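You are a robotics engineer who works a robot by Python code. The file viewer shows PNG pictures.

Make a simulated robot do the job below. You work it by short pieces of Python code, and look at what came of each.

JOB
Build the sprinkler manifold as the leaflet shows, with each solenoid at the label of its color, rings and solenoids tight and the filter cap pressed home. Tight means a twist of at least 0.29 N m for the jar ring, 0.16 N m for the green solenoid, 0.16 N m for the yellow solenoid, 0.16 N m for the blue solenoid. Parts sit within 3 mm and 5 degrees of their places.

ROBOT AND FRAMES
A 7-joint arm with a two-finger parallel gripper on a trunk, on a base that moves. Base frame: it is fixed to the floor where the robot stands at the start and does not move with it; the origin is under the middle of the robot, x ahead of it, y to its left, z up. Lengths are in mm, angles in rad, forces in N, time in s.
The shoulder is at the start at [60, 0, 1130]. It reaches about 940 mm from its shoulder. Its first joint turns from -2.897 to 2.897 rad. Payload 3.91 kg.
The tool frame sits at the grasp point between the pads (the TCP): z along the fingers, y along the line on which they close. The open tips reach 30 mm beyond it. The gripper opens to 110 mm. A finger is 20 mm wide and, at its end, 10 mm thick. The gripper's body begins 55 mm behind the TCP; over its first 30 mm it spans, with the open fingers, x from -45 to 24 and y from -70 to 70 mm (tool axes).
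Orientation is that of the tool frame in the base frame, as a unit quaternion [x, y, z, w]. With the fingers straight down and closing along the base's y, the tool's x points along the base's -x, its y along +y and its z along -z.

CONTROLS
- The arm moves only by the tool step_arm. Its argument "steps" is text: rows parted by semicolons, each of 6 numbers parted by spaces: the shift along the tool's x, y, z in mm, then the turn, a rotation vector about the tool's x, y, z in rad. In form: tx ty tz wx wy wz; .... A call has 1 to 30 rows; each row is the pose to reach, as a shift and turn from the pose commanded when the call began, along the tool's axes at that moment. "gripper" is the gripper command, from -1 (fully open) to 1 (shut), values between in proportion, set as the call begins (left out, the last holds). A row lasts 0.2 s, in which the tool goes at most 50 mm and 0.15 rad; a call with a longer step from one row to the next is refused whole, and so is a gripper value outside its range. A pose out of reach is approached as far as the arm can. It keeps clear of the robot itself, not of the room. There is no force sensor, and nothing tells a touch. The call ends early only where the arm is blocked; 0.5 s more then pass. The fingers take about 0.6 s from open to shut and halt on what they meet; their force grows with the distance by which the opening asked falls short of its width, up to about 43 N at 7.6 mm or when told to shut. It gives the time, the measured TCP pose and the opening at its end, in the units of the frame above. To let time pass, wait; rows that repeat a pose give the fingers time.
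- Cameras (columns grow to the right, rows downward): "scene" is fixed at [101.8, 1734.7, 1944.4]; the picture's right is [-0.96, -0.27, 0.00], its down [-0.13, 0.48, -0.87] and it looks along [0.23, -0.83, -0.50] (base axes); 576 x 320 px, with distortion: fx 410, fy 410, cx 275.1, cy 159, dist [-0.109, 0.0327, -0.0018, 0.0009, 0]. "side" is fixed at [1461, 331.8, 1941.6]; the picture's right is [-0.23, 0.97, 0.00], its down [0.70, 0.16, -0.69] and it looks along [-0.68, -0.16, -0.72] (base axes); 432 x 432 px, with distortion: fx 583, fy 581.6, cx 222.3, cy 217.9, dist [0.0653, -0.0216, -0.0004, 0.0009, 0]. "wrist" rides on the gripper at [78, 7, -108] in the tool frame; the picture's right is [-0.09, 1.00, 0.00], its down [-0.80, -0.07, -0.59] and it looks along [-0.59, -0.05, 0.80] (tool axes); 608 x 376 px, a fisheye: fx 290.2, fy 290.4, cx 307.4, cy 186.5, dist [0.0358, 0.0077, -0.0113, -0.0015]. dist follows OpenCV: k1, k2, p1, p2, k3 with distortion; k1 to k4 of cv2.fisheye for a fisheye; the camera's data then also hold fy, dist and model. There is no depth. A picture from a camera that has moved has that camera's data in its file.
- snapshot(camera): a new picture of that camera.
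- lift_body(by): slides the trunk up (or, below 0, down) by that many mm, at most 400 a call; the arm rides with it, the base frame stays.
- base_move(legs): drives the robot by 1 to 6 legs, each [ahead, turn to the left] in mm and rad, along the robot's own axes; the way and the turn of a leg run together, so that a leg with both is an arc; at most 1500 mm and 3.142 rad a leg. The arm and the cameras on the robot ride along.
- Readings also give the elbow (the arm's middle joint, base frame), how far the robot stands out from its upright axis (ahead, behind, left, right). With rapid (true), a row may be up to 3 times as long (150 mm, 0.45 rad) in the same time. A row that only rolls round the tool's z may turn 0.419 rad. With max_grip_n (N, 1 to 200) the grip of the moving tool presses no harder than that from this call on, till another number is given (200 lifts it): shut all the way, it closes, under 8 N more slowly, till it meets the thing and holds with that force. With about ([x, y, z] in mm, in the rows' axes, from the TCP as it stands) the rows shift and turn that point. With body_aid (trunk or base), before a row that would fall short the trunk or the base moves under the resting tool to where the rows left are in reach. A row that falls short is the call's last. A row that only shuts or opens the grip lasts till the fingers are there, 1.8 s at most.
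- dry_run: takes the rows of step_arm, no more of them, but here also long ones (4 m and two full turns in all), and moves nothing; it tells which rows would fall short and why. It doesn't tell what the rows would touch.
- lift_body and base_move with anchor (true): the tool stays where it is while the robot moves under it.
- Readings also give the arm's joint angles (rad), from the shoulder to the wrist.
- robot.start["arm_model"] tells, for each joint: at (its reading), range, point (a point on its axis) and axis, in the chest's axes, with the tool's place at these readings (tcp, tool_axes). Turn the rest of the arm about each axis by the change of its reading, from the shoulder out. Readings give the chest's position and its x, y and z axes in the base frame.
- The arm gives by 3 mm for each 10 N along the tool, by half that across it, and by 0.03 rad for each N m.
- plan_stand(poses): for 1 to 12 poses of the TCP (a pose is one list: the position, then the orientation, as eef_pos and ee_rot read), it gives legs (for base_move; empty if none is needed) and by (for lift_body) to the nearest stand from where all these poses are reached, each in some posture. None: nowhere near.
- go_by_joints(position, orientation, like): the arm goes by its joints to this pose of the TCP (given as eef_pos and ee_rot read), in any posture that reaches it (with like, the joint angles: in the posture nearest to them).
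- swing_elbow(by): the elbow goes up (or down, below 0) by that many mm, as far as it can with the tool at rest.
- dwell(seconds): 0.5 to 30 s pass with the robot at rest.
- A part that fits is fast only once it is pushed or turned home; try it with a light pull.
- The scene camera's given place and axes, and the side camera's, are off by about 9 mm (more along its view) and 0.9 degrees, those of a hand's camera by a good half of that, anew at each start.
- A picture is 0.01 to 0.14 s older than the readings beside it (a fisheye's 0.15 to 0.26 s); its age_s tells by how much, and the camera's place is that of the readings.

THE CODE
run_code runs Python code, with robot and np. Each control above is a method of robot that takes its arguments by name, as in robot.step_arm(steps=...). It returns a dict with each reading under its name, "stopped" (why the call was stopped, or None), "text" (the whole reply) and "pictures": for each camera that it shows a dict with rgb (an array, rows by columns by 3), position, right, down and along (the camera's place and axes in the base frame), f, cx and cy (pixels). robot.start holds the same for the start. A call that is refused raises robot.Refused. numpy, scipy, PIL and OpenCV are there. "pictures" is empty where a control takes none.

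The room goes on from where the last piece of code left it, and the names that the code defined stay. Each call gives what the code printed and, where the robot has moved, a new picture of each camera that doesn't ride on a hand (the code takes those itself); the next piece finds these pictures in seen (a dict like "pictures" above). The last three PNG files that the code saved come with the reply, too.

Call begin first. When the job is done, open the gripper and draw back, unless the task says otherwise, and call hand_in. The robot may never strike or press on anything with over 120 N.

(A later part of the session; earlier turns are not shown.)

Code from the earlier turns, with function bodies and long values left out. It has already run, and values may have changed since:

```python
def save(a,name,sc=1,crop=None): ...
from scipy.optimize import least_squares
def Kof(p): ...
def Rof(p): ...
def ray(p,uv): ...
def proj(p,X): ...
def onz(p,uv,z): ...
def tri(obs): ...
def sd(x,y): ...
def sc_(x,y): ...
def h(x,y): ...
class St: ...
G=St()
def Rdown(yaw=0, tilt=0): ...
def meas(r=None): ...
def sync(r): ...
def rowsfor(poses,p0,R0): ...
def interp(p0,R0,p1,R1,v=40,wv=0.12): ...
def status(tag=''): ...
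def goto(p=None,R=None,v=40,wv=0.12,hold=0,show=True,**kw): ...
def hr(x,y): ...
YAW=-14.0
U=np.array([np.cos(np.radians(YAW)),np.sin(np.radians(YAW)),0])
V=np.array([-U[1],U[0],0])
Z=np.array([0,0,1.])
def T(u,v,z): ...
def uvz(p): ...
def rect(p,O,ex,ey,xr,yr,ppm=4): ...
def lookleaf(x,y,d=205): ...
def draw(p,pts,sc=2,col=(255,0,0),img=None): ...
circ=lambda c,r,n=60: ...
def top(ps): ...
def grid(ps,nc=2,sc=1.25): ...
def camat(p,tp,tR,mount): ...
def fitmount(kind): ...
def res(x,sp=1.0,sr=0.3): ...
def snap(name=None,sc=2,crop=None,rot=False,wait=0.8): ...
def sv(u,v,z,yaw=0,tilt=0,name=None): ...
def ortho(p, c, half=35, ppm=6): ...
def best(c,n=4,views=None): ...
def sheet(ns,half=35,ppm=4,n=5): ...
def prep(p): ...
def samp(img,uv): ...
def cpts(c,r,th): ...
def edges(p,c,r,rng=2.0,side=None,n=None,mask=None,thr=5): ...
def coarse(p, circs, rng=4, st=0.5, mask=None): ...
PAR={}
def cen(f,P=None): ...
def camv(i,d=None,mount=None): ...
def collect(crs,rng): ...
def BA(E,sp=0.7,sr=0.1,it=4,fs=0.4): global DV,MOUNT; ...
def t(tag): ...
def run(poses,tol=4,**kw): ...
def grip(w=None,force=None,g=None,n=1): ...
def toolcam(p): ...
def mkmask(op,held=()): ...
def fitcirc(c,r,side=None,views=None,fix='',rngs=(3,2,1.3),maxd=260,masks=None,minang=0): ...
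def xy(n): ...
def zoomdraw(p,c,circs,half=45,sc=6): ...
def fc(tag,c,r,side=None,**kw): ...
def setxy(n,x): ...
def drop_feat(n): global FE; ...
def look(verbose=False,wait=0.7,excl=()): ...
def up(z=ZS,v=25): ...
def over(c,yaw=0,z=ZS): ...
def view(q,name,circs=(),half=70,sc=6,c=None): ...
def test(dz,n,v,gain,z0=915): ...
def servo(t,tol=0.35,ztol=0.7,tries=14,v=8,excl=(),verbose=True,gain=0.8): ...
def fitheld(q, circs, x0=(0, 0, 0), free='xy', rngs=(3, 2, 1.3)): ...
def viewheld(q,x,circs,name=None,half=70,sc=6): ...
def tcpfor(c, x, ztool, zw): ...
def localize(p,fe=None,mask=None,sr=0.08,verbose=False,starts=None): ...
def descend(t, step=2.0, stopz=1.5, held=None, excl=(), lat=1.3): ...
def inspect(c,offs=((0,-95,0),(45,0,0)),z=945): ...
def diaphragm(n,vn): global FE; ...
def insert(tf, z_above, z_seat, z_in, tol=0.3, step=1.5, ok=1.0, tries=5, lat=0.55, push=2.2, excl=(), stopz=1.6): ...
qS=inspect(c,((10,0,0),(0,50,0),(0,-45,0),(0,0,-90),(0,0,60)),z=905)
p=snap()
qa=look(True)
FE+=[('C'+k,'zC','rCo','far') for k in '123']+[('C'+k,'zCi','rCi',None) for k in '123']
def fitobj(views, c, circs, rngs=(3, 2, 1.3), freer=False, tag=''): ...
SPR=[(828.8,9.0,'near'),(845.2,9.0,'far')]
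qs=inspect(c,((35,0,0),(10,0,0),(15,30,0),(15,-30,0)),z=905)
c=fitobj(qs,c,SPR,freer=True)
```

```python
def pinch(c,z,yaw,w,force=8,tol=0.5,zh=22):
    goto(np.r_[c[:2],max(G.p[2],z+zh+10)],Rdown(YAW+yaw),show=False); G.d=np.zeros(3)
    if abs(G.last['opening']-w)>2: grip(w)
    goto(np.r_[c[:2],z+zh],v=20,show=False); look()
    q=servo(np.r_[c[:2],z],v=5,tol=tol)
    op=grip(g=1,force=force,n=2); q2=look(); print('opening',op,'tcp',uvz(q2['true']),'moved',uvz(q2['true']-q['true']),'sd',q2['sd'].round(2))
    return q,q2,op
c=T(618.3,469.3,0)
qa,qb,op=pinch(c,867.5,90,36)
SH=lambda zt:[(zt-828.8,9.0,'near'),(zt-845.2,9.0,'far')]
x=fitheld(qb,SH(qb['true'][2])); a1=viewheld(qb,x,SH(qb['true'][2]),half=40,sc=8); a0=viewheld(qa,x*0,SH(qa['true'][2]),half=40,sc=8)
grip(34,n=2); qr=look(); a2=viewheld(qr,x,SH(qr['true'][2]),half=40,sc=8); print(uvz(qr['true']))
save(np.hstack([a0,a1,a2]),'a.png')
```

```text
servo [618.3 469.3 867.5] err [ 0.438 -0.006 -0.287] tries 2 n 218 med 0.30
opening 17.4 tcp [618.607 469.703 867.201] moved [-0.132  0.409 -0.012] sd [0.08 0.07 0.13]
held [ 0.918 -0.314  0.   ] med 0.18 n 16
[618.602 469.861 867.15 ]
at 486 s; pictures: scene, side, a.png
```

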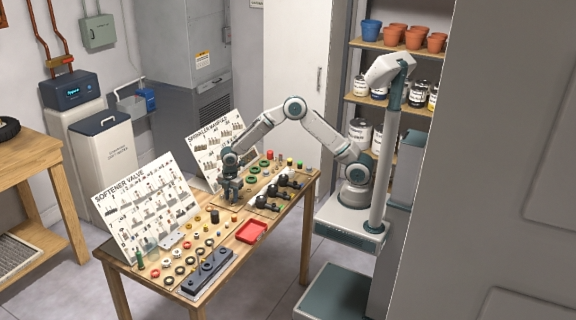

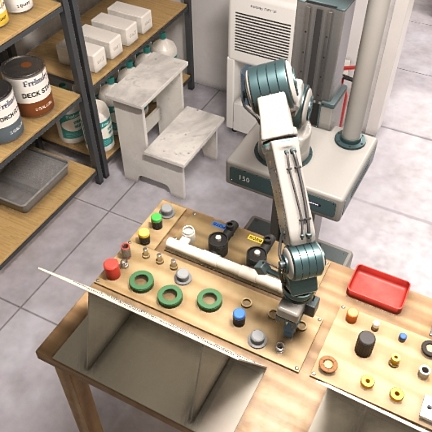

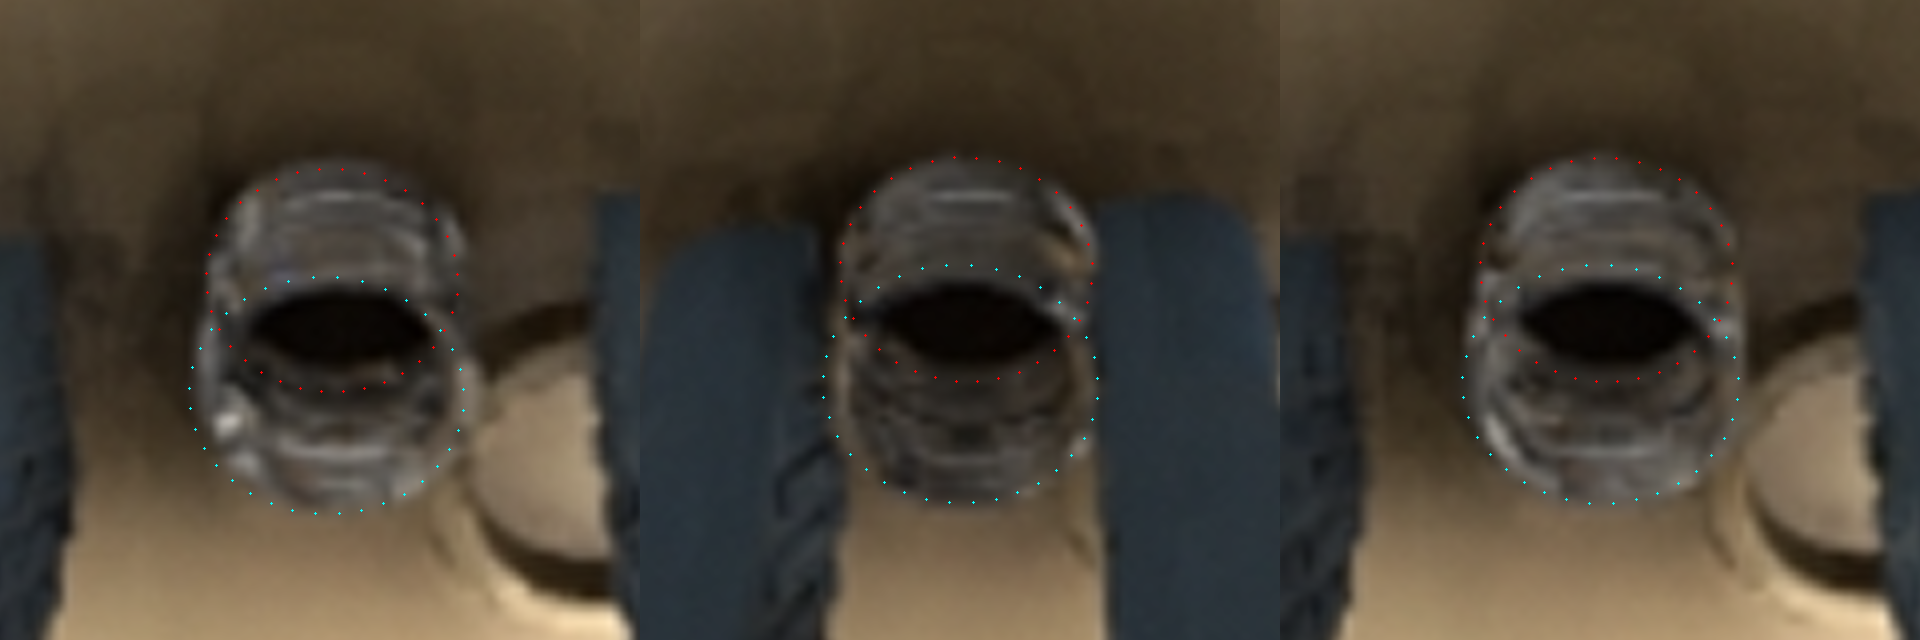

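```python
goto(G.p+30*Z,v=8,show=False)
c=T(618.8,469.0,0)
qa,qb,op=pinch(c,867.5,0,36,force=12)
zt=qb['true'][2]; HS=SH(zt); x=fitheld(qb,HS); print('expected x',(qb['true']-c)@U)
G.held=[(9.5,zt-847,zt-827)]
goto(G.p+25*Z,v=6,show=False); q2=look(True); x2=fitheld(q2,HS)
save(np.hstack([viewheld(qa,x*0,SH(qa['true'][2]),half=40,sc=8),viewheld(qb,x,HS,half=40,sc=8),viewheld(q2,x2,HS,half=40,sc=8)]),'a.png')
```

```text
servo [618.8 469.  867.5] err [-0.183 -0.393  0.484] tries 5 n 287 med 0.29
opening 17.3 tcp [618.837 469.088 867.52 ] moved [ 0.22   0.481 -0.464] sd [0.1  0.08 0.18]
held [ 0.513 -0.16   0.   ] med 0.35 n 15
expected x 0.03721806608475507
loc [-0.027  0.182 -0.788] [0.052 0.048 0.097] n 344 med 0.22 | read [ 0.868  0.322 -0.735] sd [0.12 0.08 0.2 ]
held [ 0.503 -0.001  0.   ] med 0.13 n 16
at 503 s; pictures: scene, side, a.png
```

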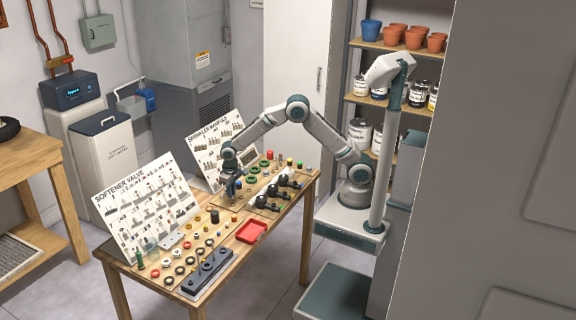

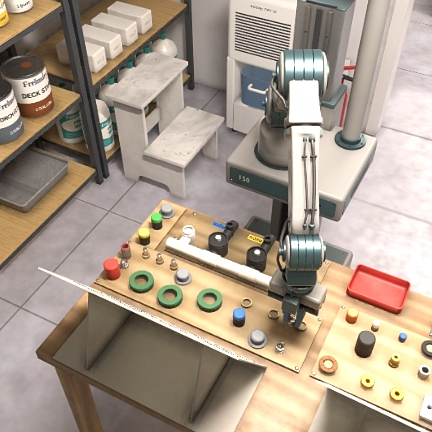

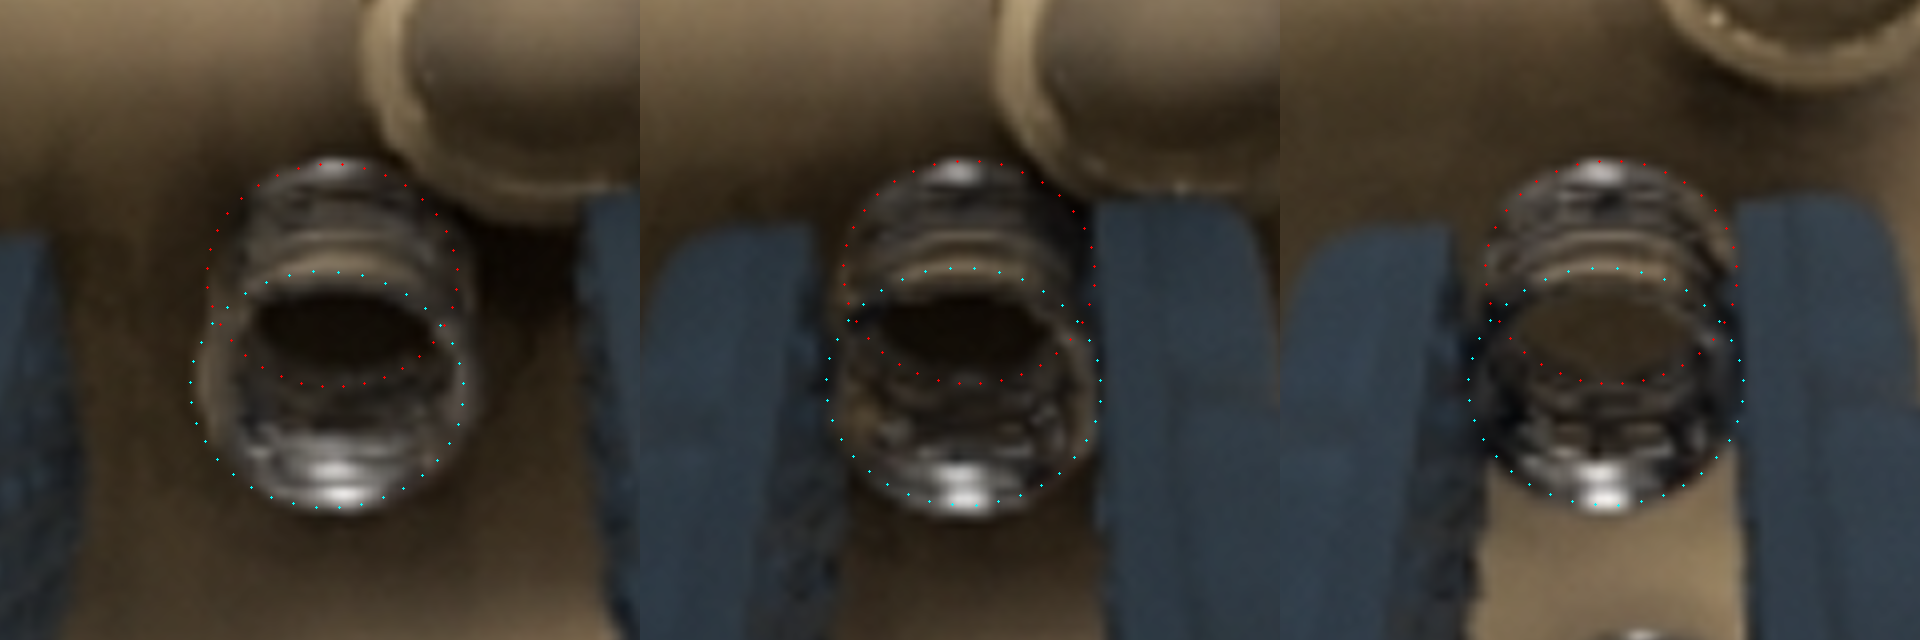

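```python
PAR['zBoss']=877.85
xs=np.array([0.1,-0.1,0]); zb=zt-828.2
c=xy('bossG'); over(c); goto(np.r_[c[:2],905+zb],v=20,show=False); q0=look(True)
fitobj([q0],c,[(877.85,7.13,None)],tag='boss'); print(uvz(c))
a0=view(q0,None,[(c+877.85*Z,7.13)],half=50,sc=6,c=c+890*Z)
q,z,ok=insert(lambda z:tcpfor(c,xs,zb,z),880.5,867.3,877.5,ok=1.3,step=2.0); print(z,ok)
save(np.hstack([a0,view(q,None,[(c+877.85*Z,7.13)],half=50,sc=6)]),'a.png')
```

```text
loc [-0.383  0.944  1.045] [0.043 0.053 0.214] n 314 med 0.21 | read [-0.357  0.437 -0.12 ] sd [0.14 0.11 0.16]
boss at [485.144 423.453] dr 0.00 med 0.20 n 11
[485.526 423.427   0.   ]
servo [485.626 423.527 919.82 ] err [0.155 0.112 0.423] tries 6 n 271 med 0.29
  z 878.71 exy [0.5  0.07] lag -0.21 med 0.33
  z 877.13 exy [0.57 0.34] lag 0.21 med 0.32
  z 875.03 exy [0.58 0.45] lag 0.11 med 0.30
  z 872.85 exy [-0.34  0.11] lag -0.07 med 0.30
  z 870.75 exy [-0.29  0.19] lag -0.18 med 0.31
  z 869.19 exy [ 0.22 -0.33] lag 0.26 med 0.30
  z 869.12 exy [ 0.22 -0.35] lag 2.20 med 0.32
  z 868.74 exy [ 0.24 -0.33] lag 3.64 med 0.29
  retry
servo [485.626 423.527 919.82 ] err [0.196 0.209 0.411] tries 1 n 264 med 0.27
  z 879.16 exy [-0.15  0.18] lag 0.25 med 0.26
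  z 877.18 exy [0.16 0.41] lag 0.27 med 0.30
  z 875.34 exy [0.03 0.03] lag 0.43 med 0.31
  z 873.23 exy [-0.05  0.15] lag 0.32 med 0.30
  z 870.85 exy [-0.98 -0.45] lag -0.06 med 0.28
  z 869.36 exy [-1.19 -0.07] lag 0.45 med 0.24
  z 868.78 exy [-0.85 -0.29] lag 1.87 med 0.24
  z 868.94 exy [-0.63 -0.21] lag 3.84 med 0.29
  retry
servo [485.626 423.527 919.82 ] err [ 0.236 -0.077  0.029] tries 5 n 269 med 0.29
  z 878.04 exy [0.49 0.17] lag -0.48 med 0.30
  z 876.57 exy [0.52 0.46] lag 0.04 med 0.34
  z 874.48 exy [-0.42  0.17] lag -0.05 med 0.32
  z 872.44 exy [-0.43  0.27] lag -0.09 med 0.29
  z 870.15 exy [-0.3   0.32] lag -0.38 med 0.31
  z 868.76 exy [-0.21  0.48] lag 0.23 med 0.29
  z 868.72 exy [-0.2   0.46] lag 2.19 med 0.29
  z 868.65 exy [-0.19  0.48] lag 3.55 med 0.31
  retry
servo [485.626 423.527 919.82 ] err [-0.011 -0.104  0.507] tries 3 n 270 med 0.28
  z 878.84 exy [ 0.08 -0.  ] lag -0.16 med 0.28
  z 876.75 exy [0.11 0.09] lag -0.26 med 0.27
  z 875.06 exy [0.18 0.3 ] lag 0.05 med 0.31
  z 872.98 exy [-0.22 -0.75] lag -0.03 med 0.33
  z 871.29 exy [-0.25 -0.67] lag 0.29 med 0.29
  z 869.57 exy [-0.12 -0.41] lag 0.56 med 0.30
  z 868.74 exy [ 0.01 -0.37] lag 1.74 med 0.34
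note: off by [0.105 0.612 4.943] deg 0.4
  z 868.56 exy [ 0.02 -0.37] lag 3.46 med 0.32
868.5586892537603 True
at 570 s; pictures: scene, side, a.png
```

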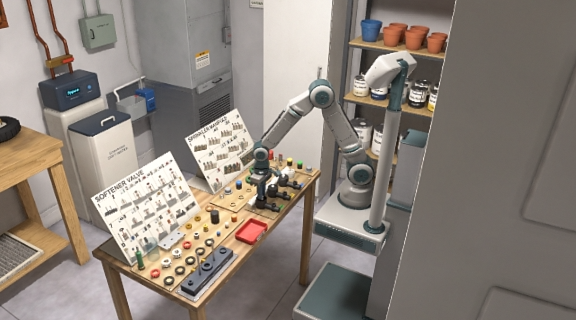

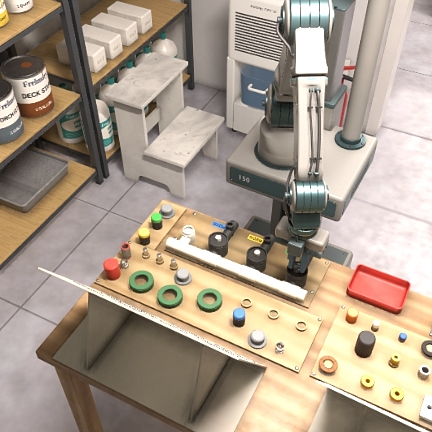

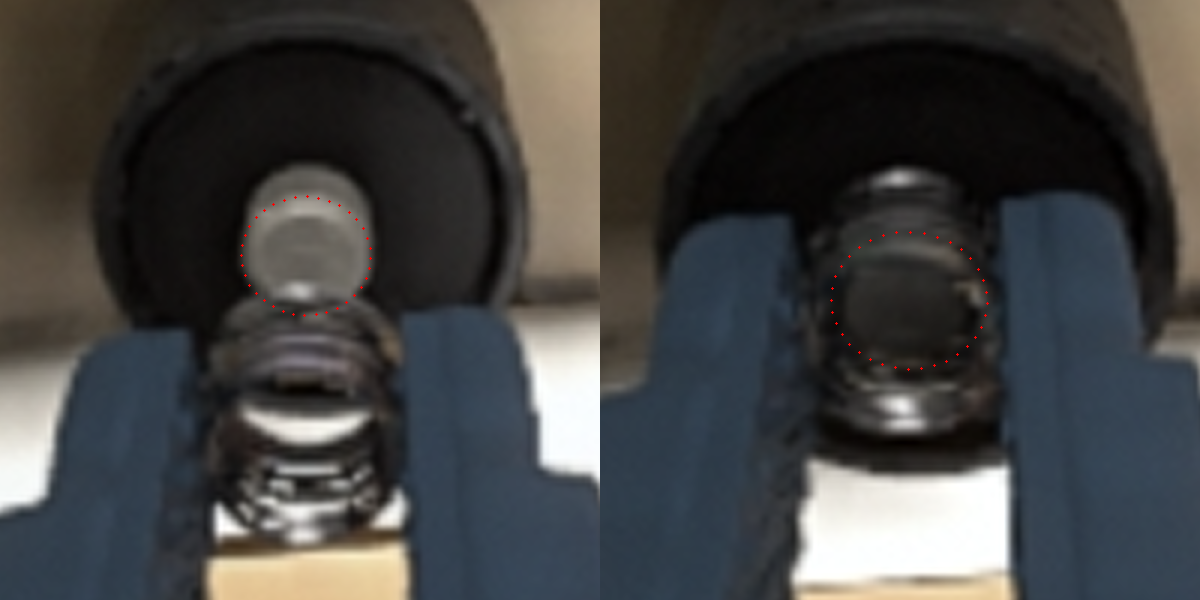

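```python
def release(back,w,rise=30,w2=70):
    goto(G.p+back*Z,show=False); grip(w,n=2); G.held=[]
    goto(G.p+rise*Z,v=7,show=False)
    if w2: grip(w2)
release(2.6,28); drop_feat('bossG')
qs=inspect(c)
cs=lambda c:[(c+867.5*Z,9.1),(c+885*Z,9.1)]
save(np.hstack([view(q,None,cs(c),half=50,sc=7,c=c+872*Z) for q in qs]),'a.png')
```

```text
at 577 s; pictures: scene, side, a.png
```

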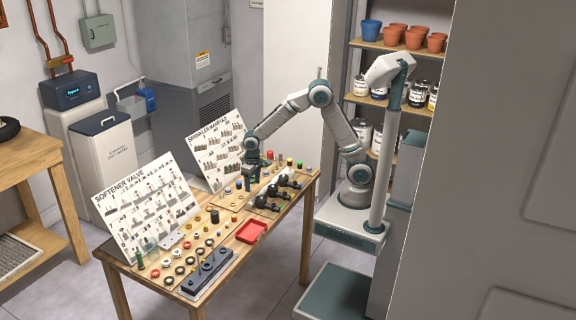

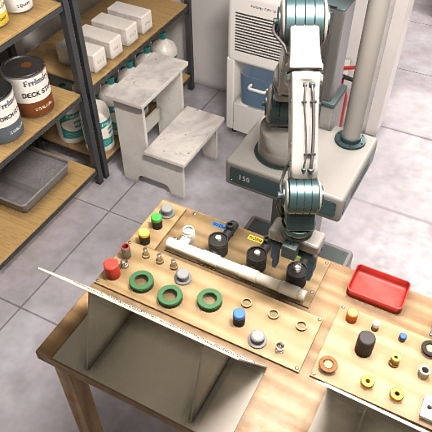

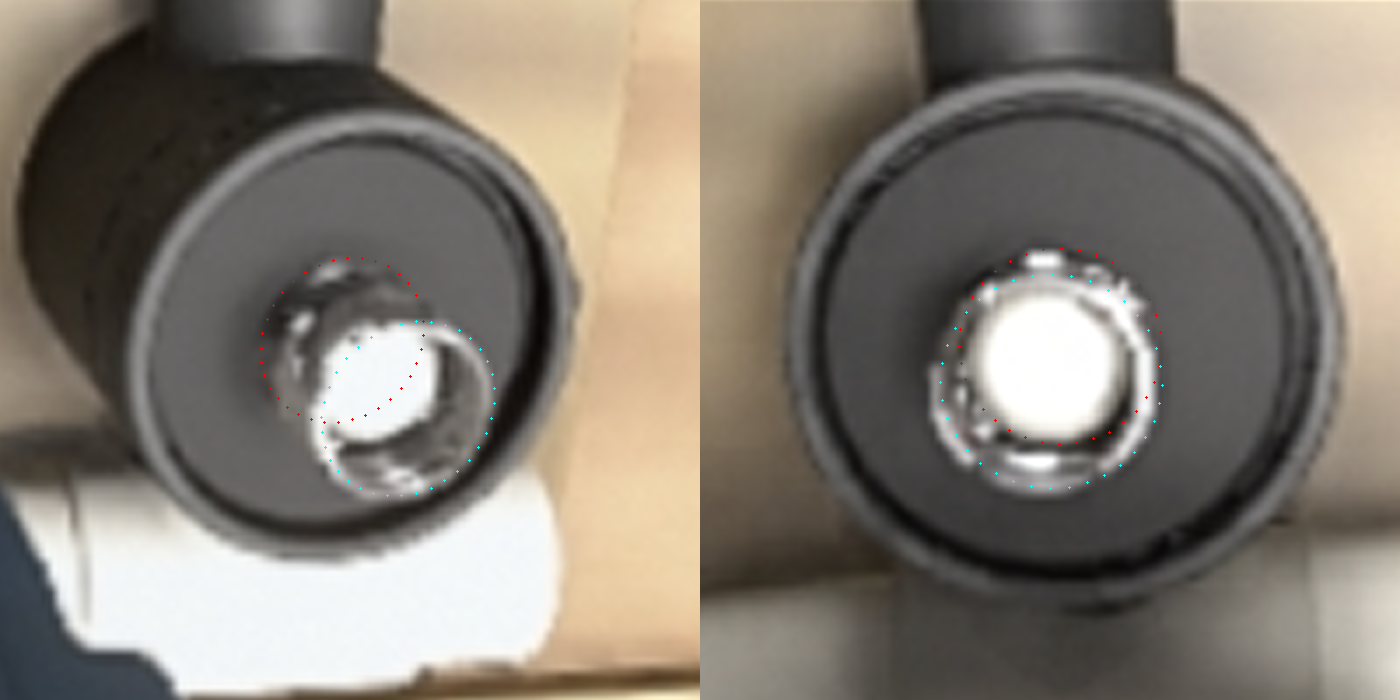

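```python
SH=lambda zt:[(zt-828.2,9.1,'near'),(zt-846.2,9.1,'far')]
fitheld(q2,SH(zt)); fitheld(qb,SH(zt))
SPR=[(828.2,9.1,'near'),(846.2,9.1,'far')]
def getspring(n,yaw=0,w=36,offs=((20,0,0),(15,30,0),(15,-30,0))):
    c=xy(n); over(c)
    qs=inspect(c,offs,z=915); c=fitobj(qs,c,SPR,tag=n); print('was',uvz(xy(n))); setxy(n,c)
    save(np.hstack([view(q,None,[(c+z*Z,r) for z,r,_ in SPR],half=40,sc=6,c=c+837*Z) for q in qs]),'a.png')
    return c
c=getspring('S3')
```

```text
held [ 0.402 -0.45   0.   ] med 0.29 n 16
held [ 0.281 -0.011  0.   ] med 0.29 n 16
S3 at [677.563 465.345] dr 0.00 med 0.55 n 87
was [677.5 466.3   0. ]
at 584 s; pictures: scene, side, a.png
```

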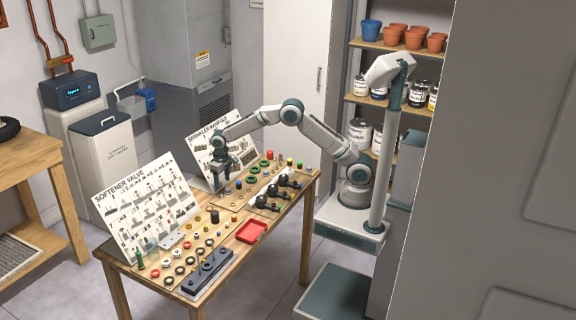

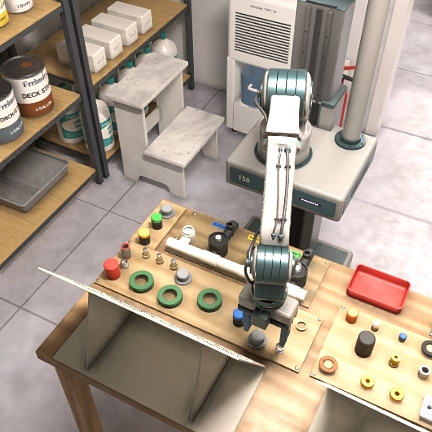

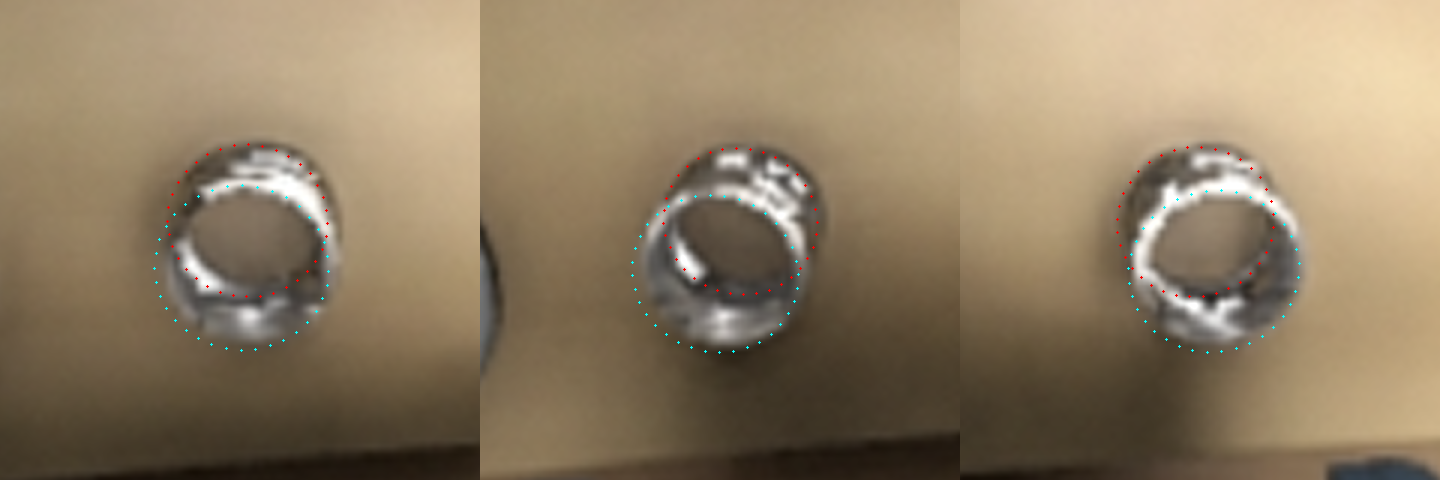

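```python
def twopinch(c,z,w,yaw1=90,yaw2=0,force=12,w1=None,rise=30):
    qa,qb,op=pinch(c,z,yaw1,w1 or w)
    ey=G.R.apply([0,1,0]); ey[2]=0
    c2=c+ey*((qb['true']*[1,1,0]-c)@ey-0.15)
    grip((w1 or w)-2,n=2); goto(G.p+rise*Z,v=8,show=False)
    qa,qb,op=pinch(c2,z,yaw2,w,force=force)
    xe=G.R.inv().apply(c2-qb['true']*[1,1,0]); print('expected offset',xe[:2])
    return qb,np.array([xe[0],-0.12,0]),op
c=T(677.1,466.3,0)
qb,xs,op=twopinch(c,867.5,36)
zt=qb['true'][2]; HS=SH(zt); G.held=[(9.5,zt-847,zt-827)]
goto(G.p+25*Z,v=6,show=False); q2=look(True); x2=fitheld(q2,HS)
save(np.hstack([viewheld(qb,xs,HS,half=40,sc=8),viewheld(q2,xs,HS,half=40,sc=8)]),'a.png')
```

```text
servo [677.1 466.3 867.5] err [ 0.104 -0.312  0.624] tries 5 n 161 med 0.24
opening 17.1 tcp [676.928 466.205 867.611] moved [-0.276  0.216 -0.513] sd [0.09 0.1  0.22]
servo [677.078 466.3   867.5  ] err [-0.198 -0.065 -0.211] tries 5 n 318 med 0.25
opening 17.4 tcp [676.919 465.832 867.595] moved [ 0.04  -0.403  0.306] sd [0.07 0.08 0.17]
expected offset [-0.158  0.468]
loc [-0.323  0.569 -0.113] [ 0.147  0.02  -0.035] n 345 med 0.20 | read [ 0.348  0.625 -0.287] sd [0.1  0.09 0.2 ]
held [ 0.311 -0.399  0.   ] med 0.18 n 16
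at 619 s; pictures: scene, side, a.png
```

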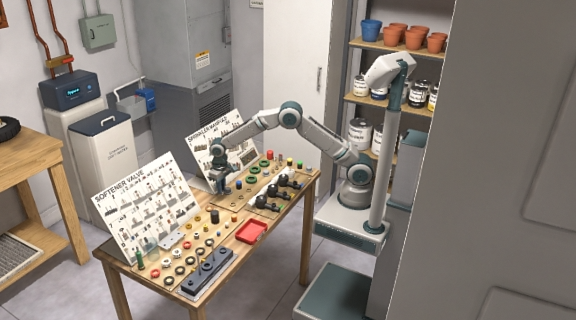

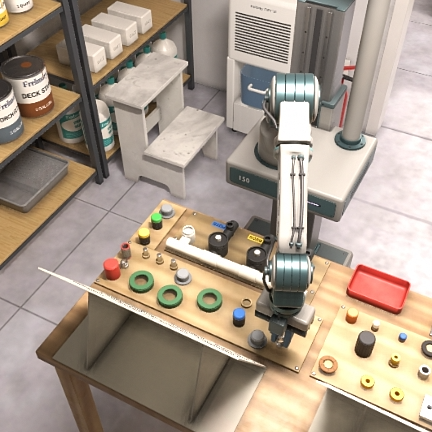

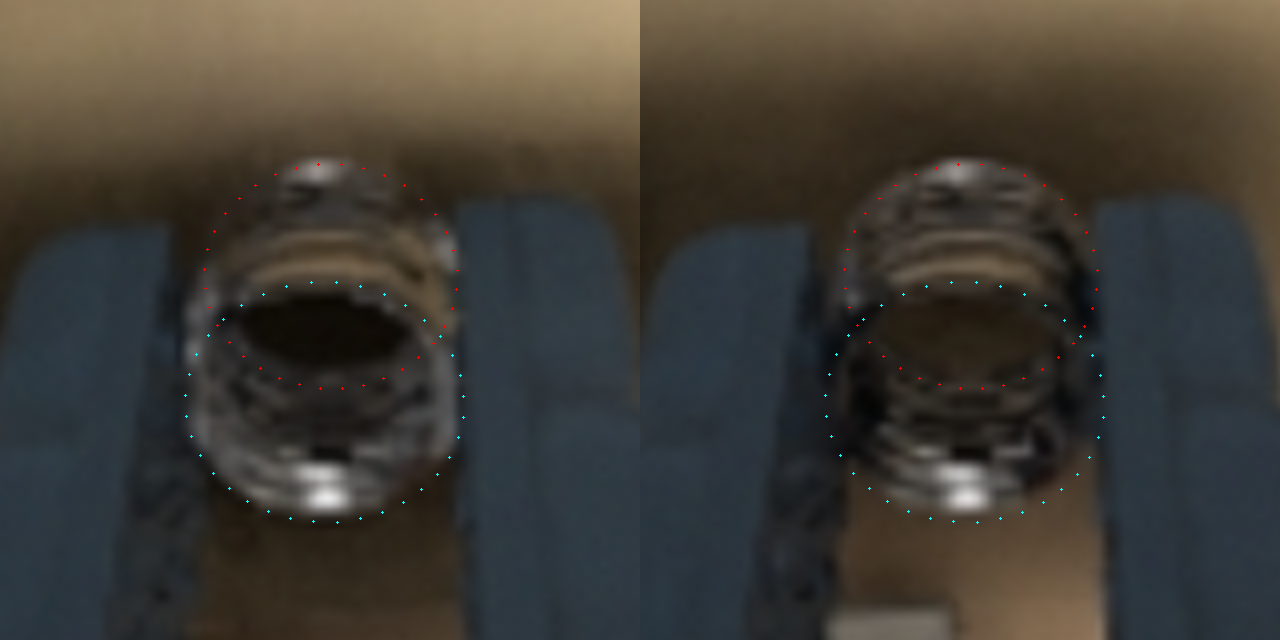

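```python
def putspring(k,xs,zt,yaw=0):
    zb=zt-826.9
    c=xy('boss'+k); over(c,yaw); goto(np.r_[c[:2],915+zb],v=20,show=False); q0=look()
    fitobj([q0],c,[(877.85,7.13,'far'),(867.5,7.13,'near')],tag='boss'); print(uvz(c)); drop_feat('boss'+k)
    q,z,ok=insert(lambda z:tcpfor(c,xs,zb,z),880.5,867.3,877.0,ok=1.2,step=2.0,lat=0.65,tries=3); print(z,ok)
    a=view(q,None,[(c+877.85*Z,7.13)],half=50,sc=6)
    save(a,'a.png'); assert ok
    release(1.5,28); qs=inspect(c)
    save(np.hstack([a]+[view(q,None,cs(c),half=50,sc=6,c=c+872*Z) for q in qs]),'a.png')
putspring('Y',np.array([0.05,-0.15,0]),zt)
c=xy('S1'); over(c); qs=inspect(c,((20,0,0),(15,30,0),(0,0,90)),z=925)
cc=[(c+z*Z,r) for z,r,_ in SPR]
save(np.hstack([view(q,None,cc,half=60,sc=5,c=c+837*Z) for q in qs]),'b.png')
for n in('S1','F','RC','P1','R1'): print(n,uvz(xy(n)))
```

```text
boss at [486.962 319.214] dr 0.00 med 0.13 n 19
[486.349 319.502   0.   ]
servo [486.399 319.652 921.195] err [ 0.015  0.071 -0.468] tries 3 n 276 med 0.23
  z 878.92 exy [0.02 0.14] lag 0.89 med 0.23
  z 876.83 exy [0.06 0.41] lag 0.79 med 0.25
  z 875.72 exy [0.09 0.33] lag 1.69 med 0.23
  z 873.58 exy [-0.68  0.1 ] lag 1.55 med 0.23
  z 871.34 exy [ 0.14 -0.6 ] lag 1.31 med 0.25
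  z 869.21 exy [ 0.08 -0.69] lag 1.18 med 0.24
  z 867.44 exy [ 0.14 -0.52] lag 1.41 med 0.24
  z 867.44 exy [ 0.13 -0.54] lag 2.34 med 0.24
867.4388841615232 True
S1 [640.1   34.85   0.  ]
F [611.608  22.505   0.   ]
RC [675.    26.35   0.  ]
P1 [587.998  64.029   0.   ]
R1 [666.161 102.488   0.   ]
at 654 s; pictures: scene, side, a.png, b.png
```

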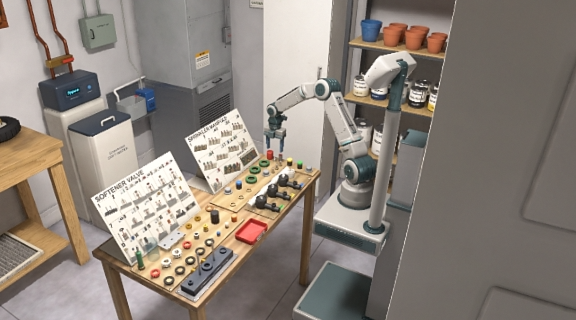

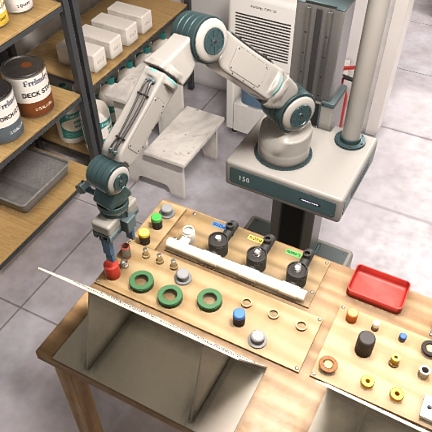

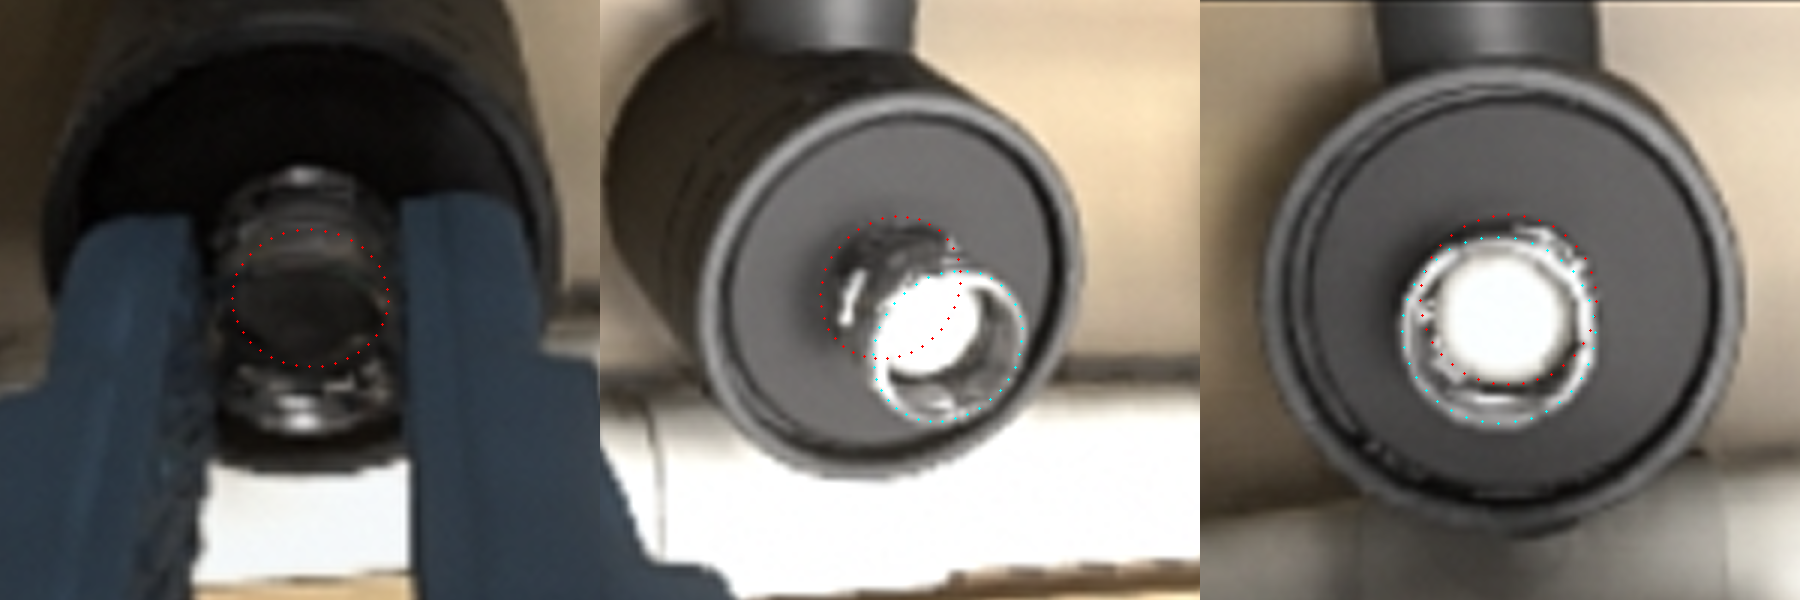

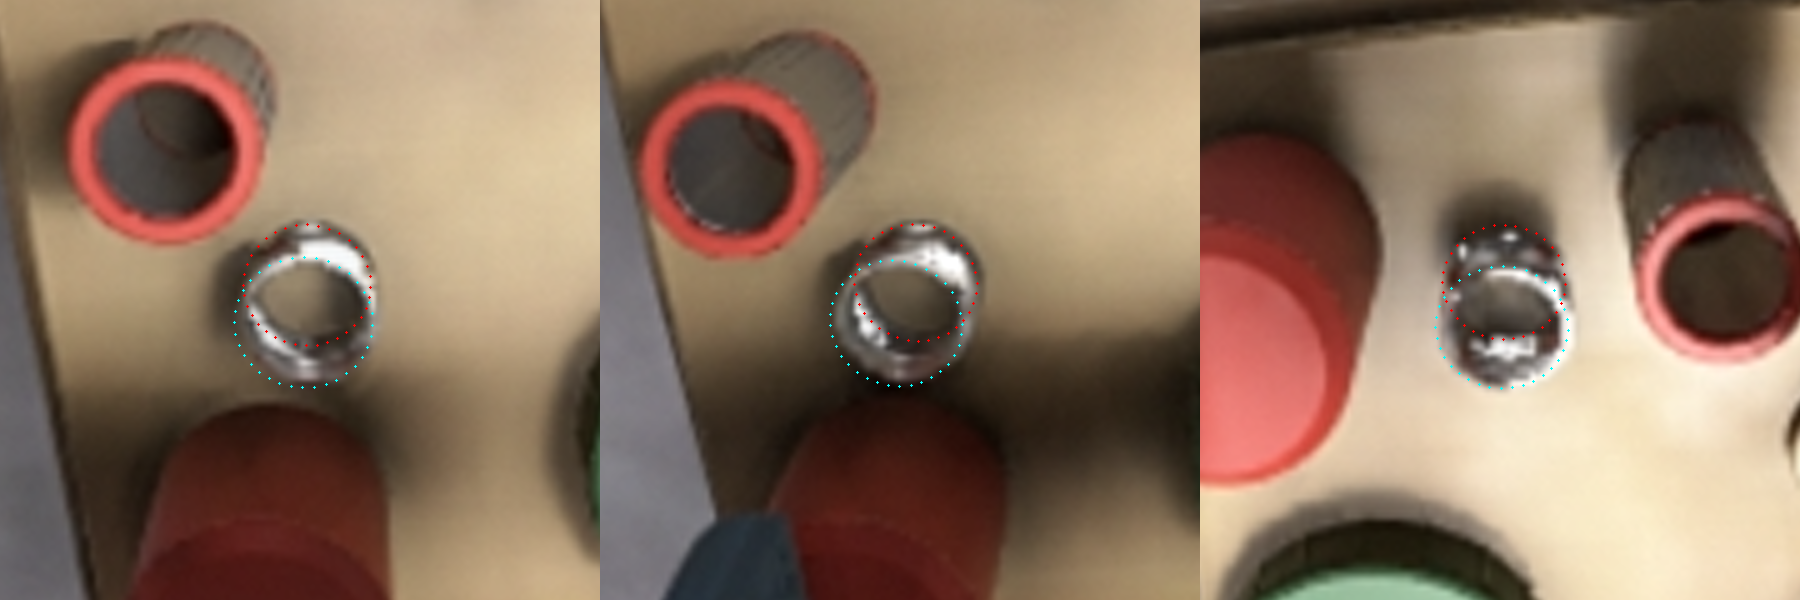

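```python
qref,ztref=q2,zt
c=T(639.6,35.3,0)
goto(np.r_[c[:2],925],Rdown(YAW),show=False); grip(32); G.d=np.zeros(3); look()
q=servo(np.r_[c[:2],906],tol=0.6)
qa,qb,op=pinch(c,867.5,0,32,force=12,zh=20)
zt=qb['true'][2]; HS=SH(zt); G.held=[(9.5,zt-847,zt-827)]
goto(G.p+55*Z,v=6,show=False); q2=look(True); x2=fitheld(q2,HS)
save(np.hstack([viewheld(qb,0*xs,HS,half=40,sc=8),viewheld(q2,0*xs,HS,half=40,sc=8),viewheld(qref,0*xs,SH(ztref),half=40,sc=8)]),'a.png')
```

```text
servo [639.6  35.3 906. ] err [ 0.034  0.227 -0.126] tries 2 n 455 med 0.20
servo [639.6  35.3 867.5] err [ 0.158  0.094 -0.492] tries 2 n 313 med 0.23
opening 18.4 tcp [639.496  35.15  867.272] moved [-0.263 -0.244  0.264] sd [0.12 0.06 0.16]
loc [ 0.447  0.511 -1.559] [0.    0.024 0.08 ] n 344 med 0.20 | read [ 0.384  0.819 -0.598] sd [0.13 0.11 0.22]
held [ 0.212 -0.924  0.   ] med 0.33 n 18
at 673 s; pictures: scene, side, a.png
```

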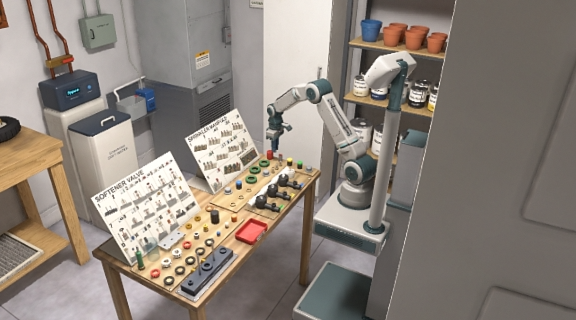

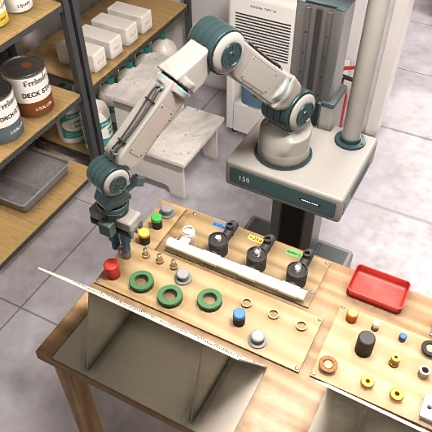

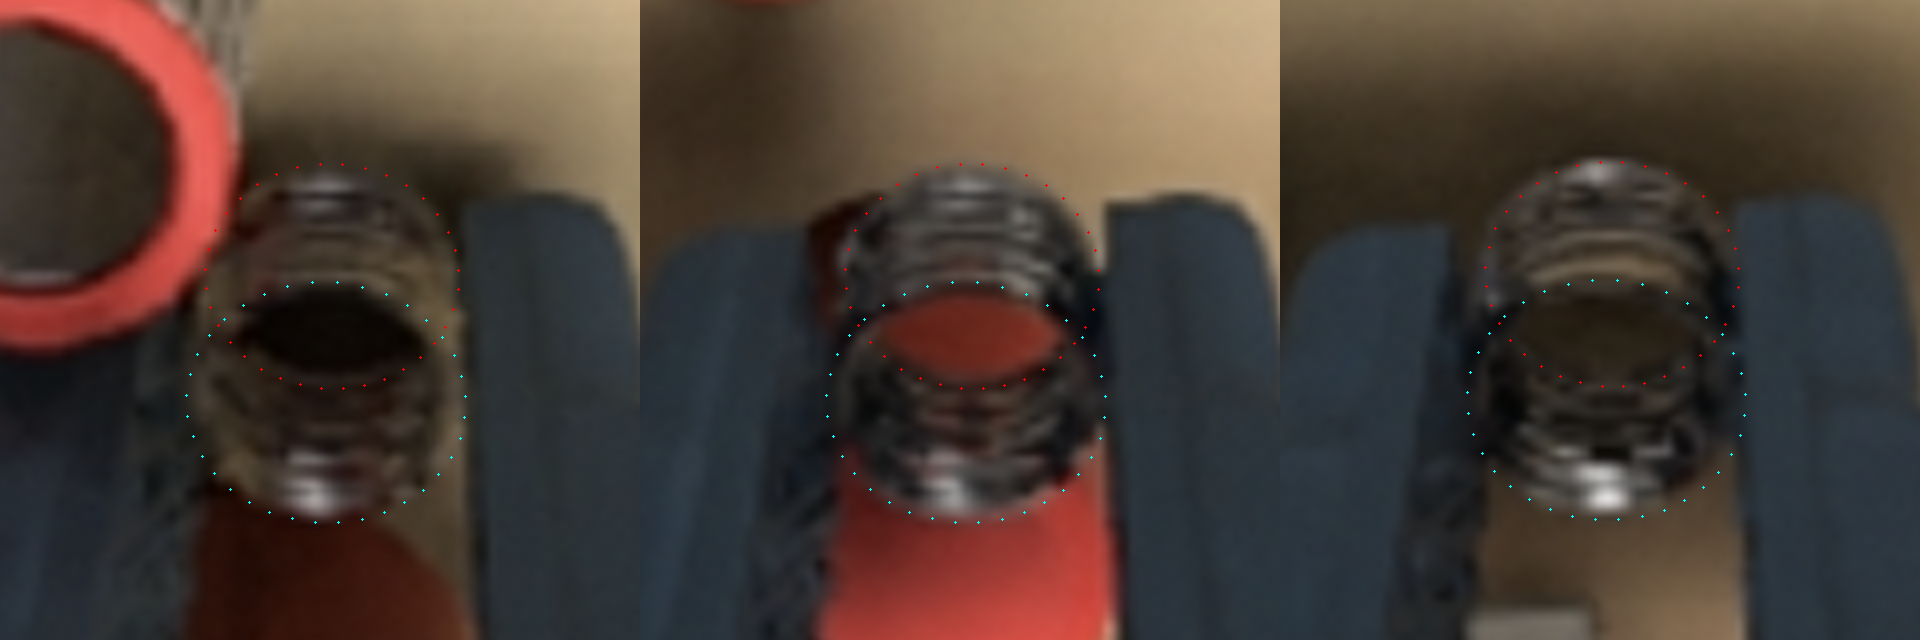

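```python
putspring('B',np.array([-0.1,-0.15,0]),zt)
```

```text
boss at [487.814 213.954] dr 0.00 med 0.17 n 16
[487.475 214.05    0.   ]
servo [487.375 214.2   920.872] err [ 0.174 -0.155 -0.526] tries 8 n 434 med 0.24
  z 878.32 exy [ 0.29 -1.03] lag 0.34 med 0.24
  retry
servo [487.375 214.2   920.872] err [-0.088  0.119 -0.241] tries 5 n 436 med 0.22
  z 878.62 exy [-0.42  1.11] lag 0.36 med 0.23
  retry
servo [487.375 214.2   920.872] err [0.081 0.25  0.055] tries 1 n 434 med 0.23
  z 879.45 exy [0.09 0.45] lag 0.90 med 0.22
  z 876.24 exy [0.18 0.43] lag -0.32 med 0.24
  z 875.13 exy [0.21 0.55] lag 0.58 med 0.24
  z 873.11 exy [0.26 0.49] lag 0.56 med 0.23
  z 871.01 exy [0.25 0.58] lag 0.45 med 0.24
  z 869.31 exy [ 0.31 -0.33] lag 0.76 med 0.24
  z 867.51 exy [ 0.5  -0.28] lag 0.95 med 0.25
  z 867.48 exy [ 0.51 -0.3 ] lag 2.38 med 0.23
867.4816396413296 True
at 716 s; pictures: scene, side, a.png
```

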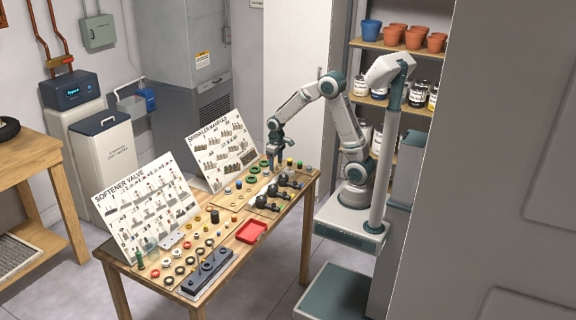

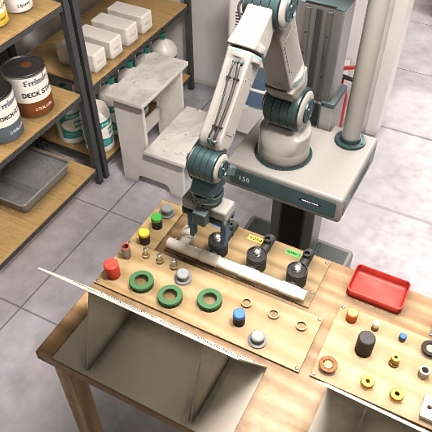

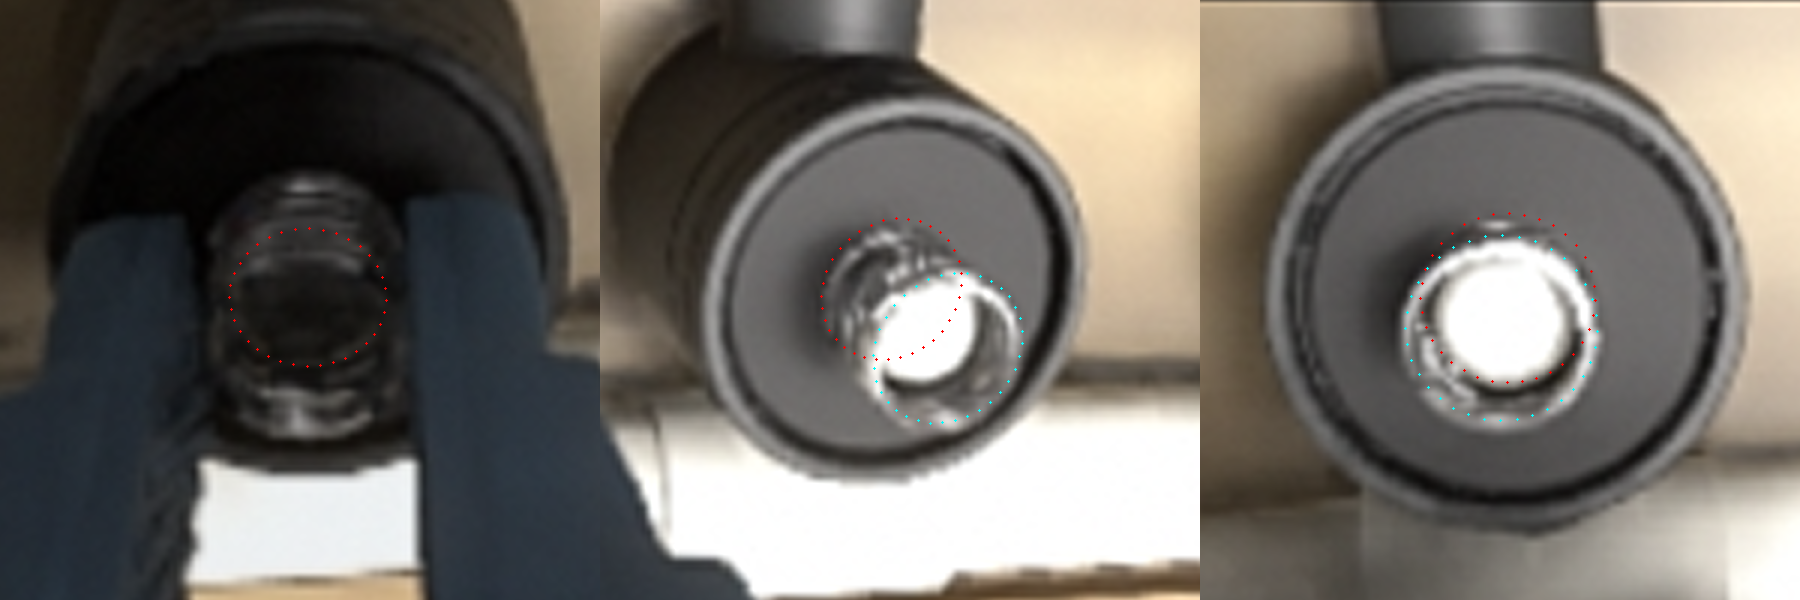

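```python
BON=[(PAR['zB'],PAR['rB'],'near'),(PAR['zBt'],PAR['rBt'],'far')]
def locate(n,circs,offs=((20,0,0),(10,-45,0)),z=915,half=50):
    c=xy(n); drop_feat(n); over(c); 
    qs=inspect(c,offs,z=z)
    sh,_=coarse(qs[0],[(c+z_*Z,r,s_) for z_,r,s_ in circs],4,.5,qs[0]['mask'])
    c2=fitobj(qs,c+sh,circs,tag=n,rngs=(2,1.5,1.2)); print('  was',uvz(c)[:2]); setxy(n,c2)
    a=np.hstack([view(q,None,[(c2+z*Z,r) for z,r,_ in circs],half=half,sc=5,c=c2+840*Z) for q in qs])
    return c2,a
def heldc(circs,zt): return [(zt-z,r,s_) for z,r,s_ in circs]
def getbonnet(n,offs=((20,0,0),(10,-45,0))):
    c,a=locate(n,BON,offs); save(a,'a.png')
    qa,qb,op=pinch(c,866,0,44,force=15,zh=30); assert 28<op<32
    zt=qb['true'][2]; H=heldc(BON,zt); G.held=[(22,zt-831,zt-826),(15.5,zt-851,zt-830)]
    print('expected x',(qb['true']-c)@U); x1=fitheld(qb,H)
    goto(G.p+25*Z,v=6,show=False); q2=look(); x2=fitheld(q2,H)
    save(np.hstack([a,viewheld(q2,x2,H,half=50,sc=5)]),'a.png')
    return zt,x2
zt,x2=getbonnet('B3')
```

```text
B3 at [679.304 413.349] dr 0.00 med 0.13 n 116
  was [679.217 413.477]
servo [679.304 413.349 866.   ] err [-0.077 -0.491 -0.177] tries 2 n 344 med 0.21
opening 30.0 tcp [678.874 413.058 865.705] moved [-0.353  0.2   -0.118] sd [0.06 0.07 0.14]
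expected x -0.4302526334457461
held [ 0.145 -0.228  0.   ] med 0.16 n 43
held [ 0.273 -0.449  0.   ] med 0.41 n 34
at 735 s; pictures: scene, side, a.png
```

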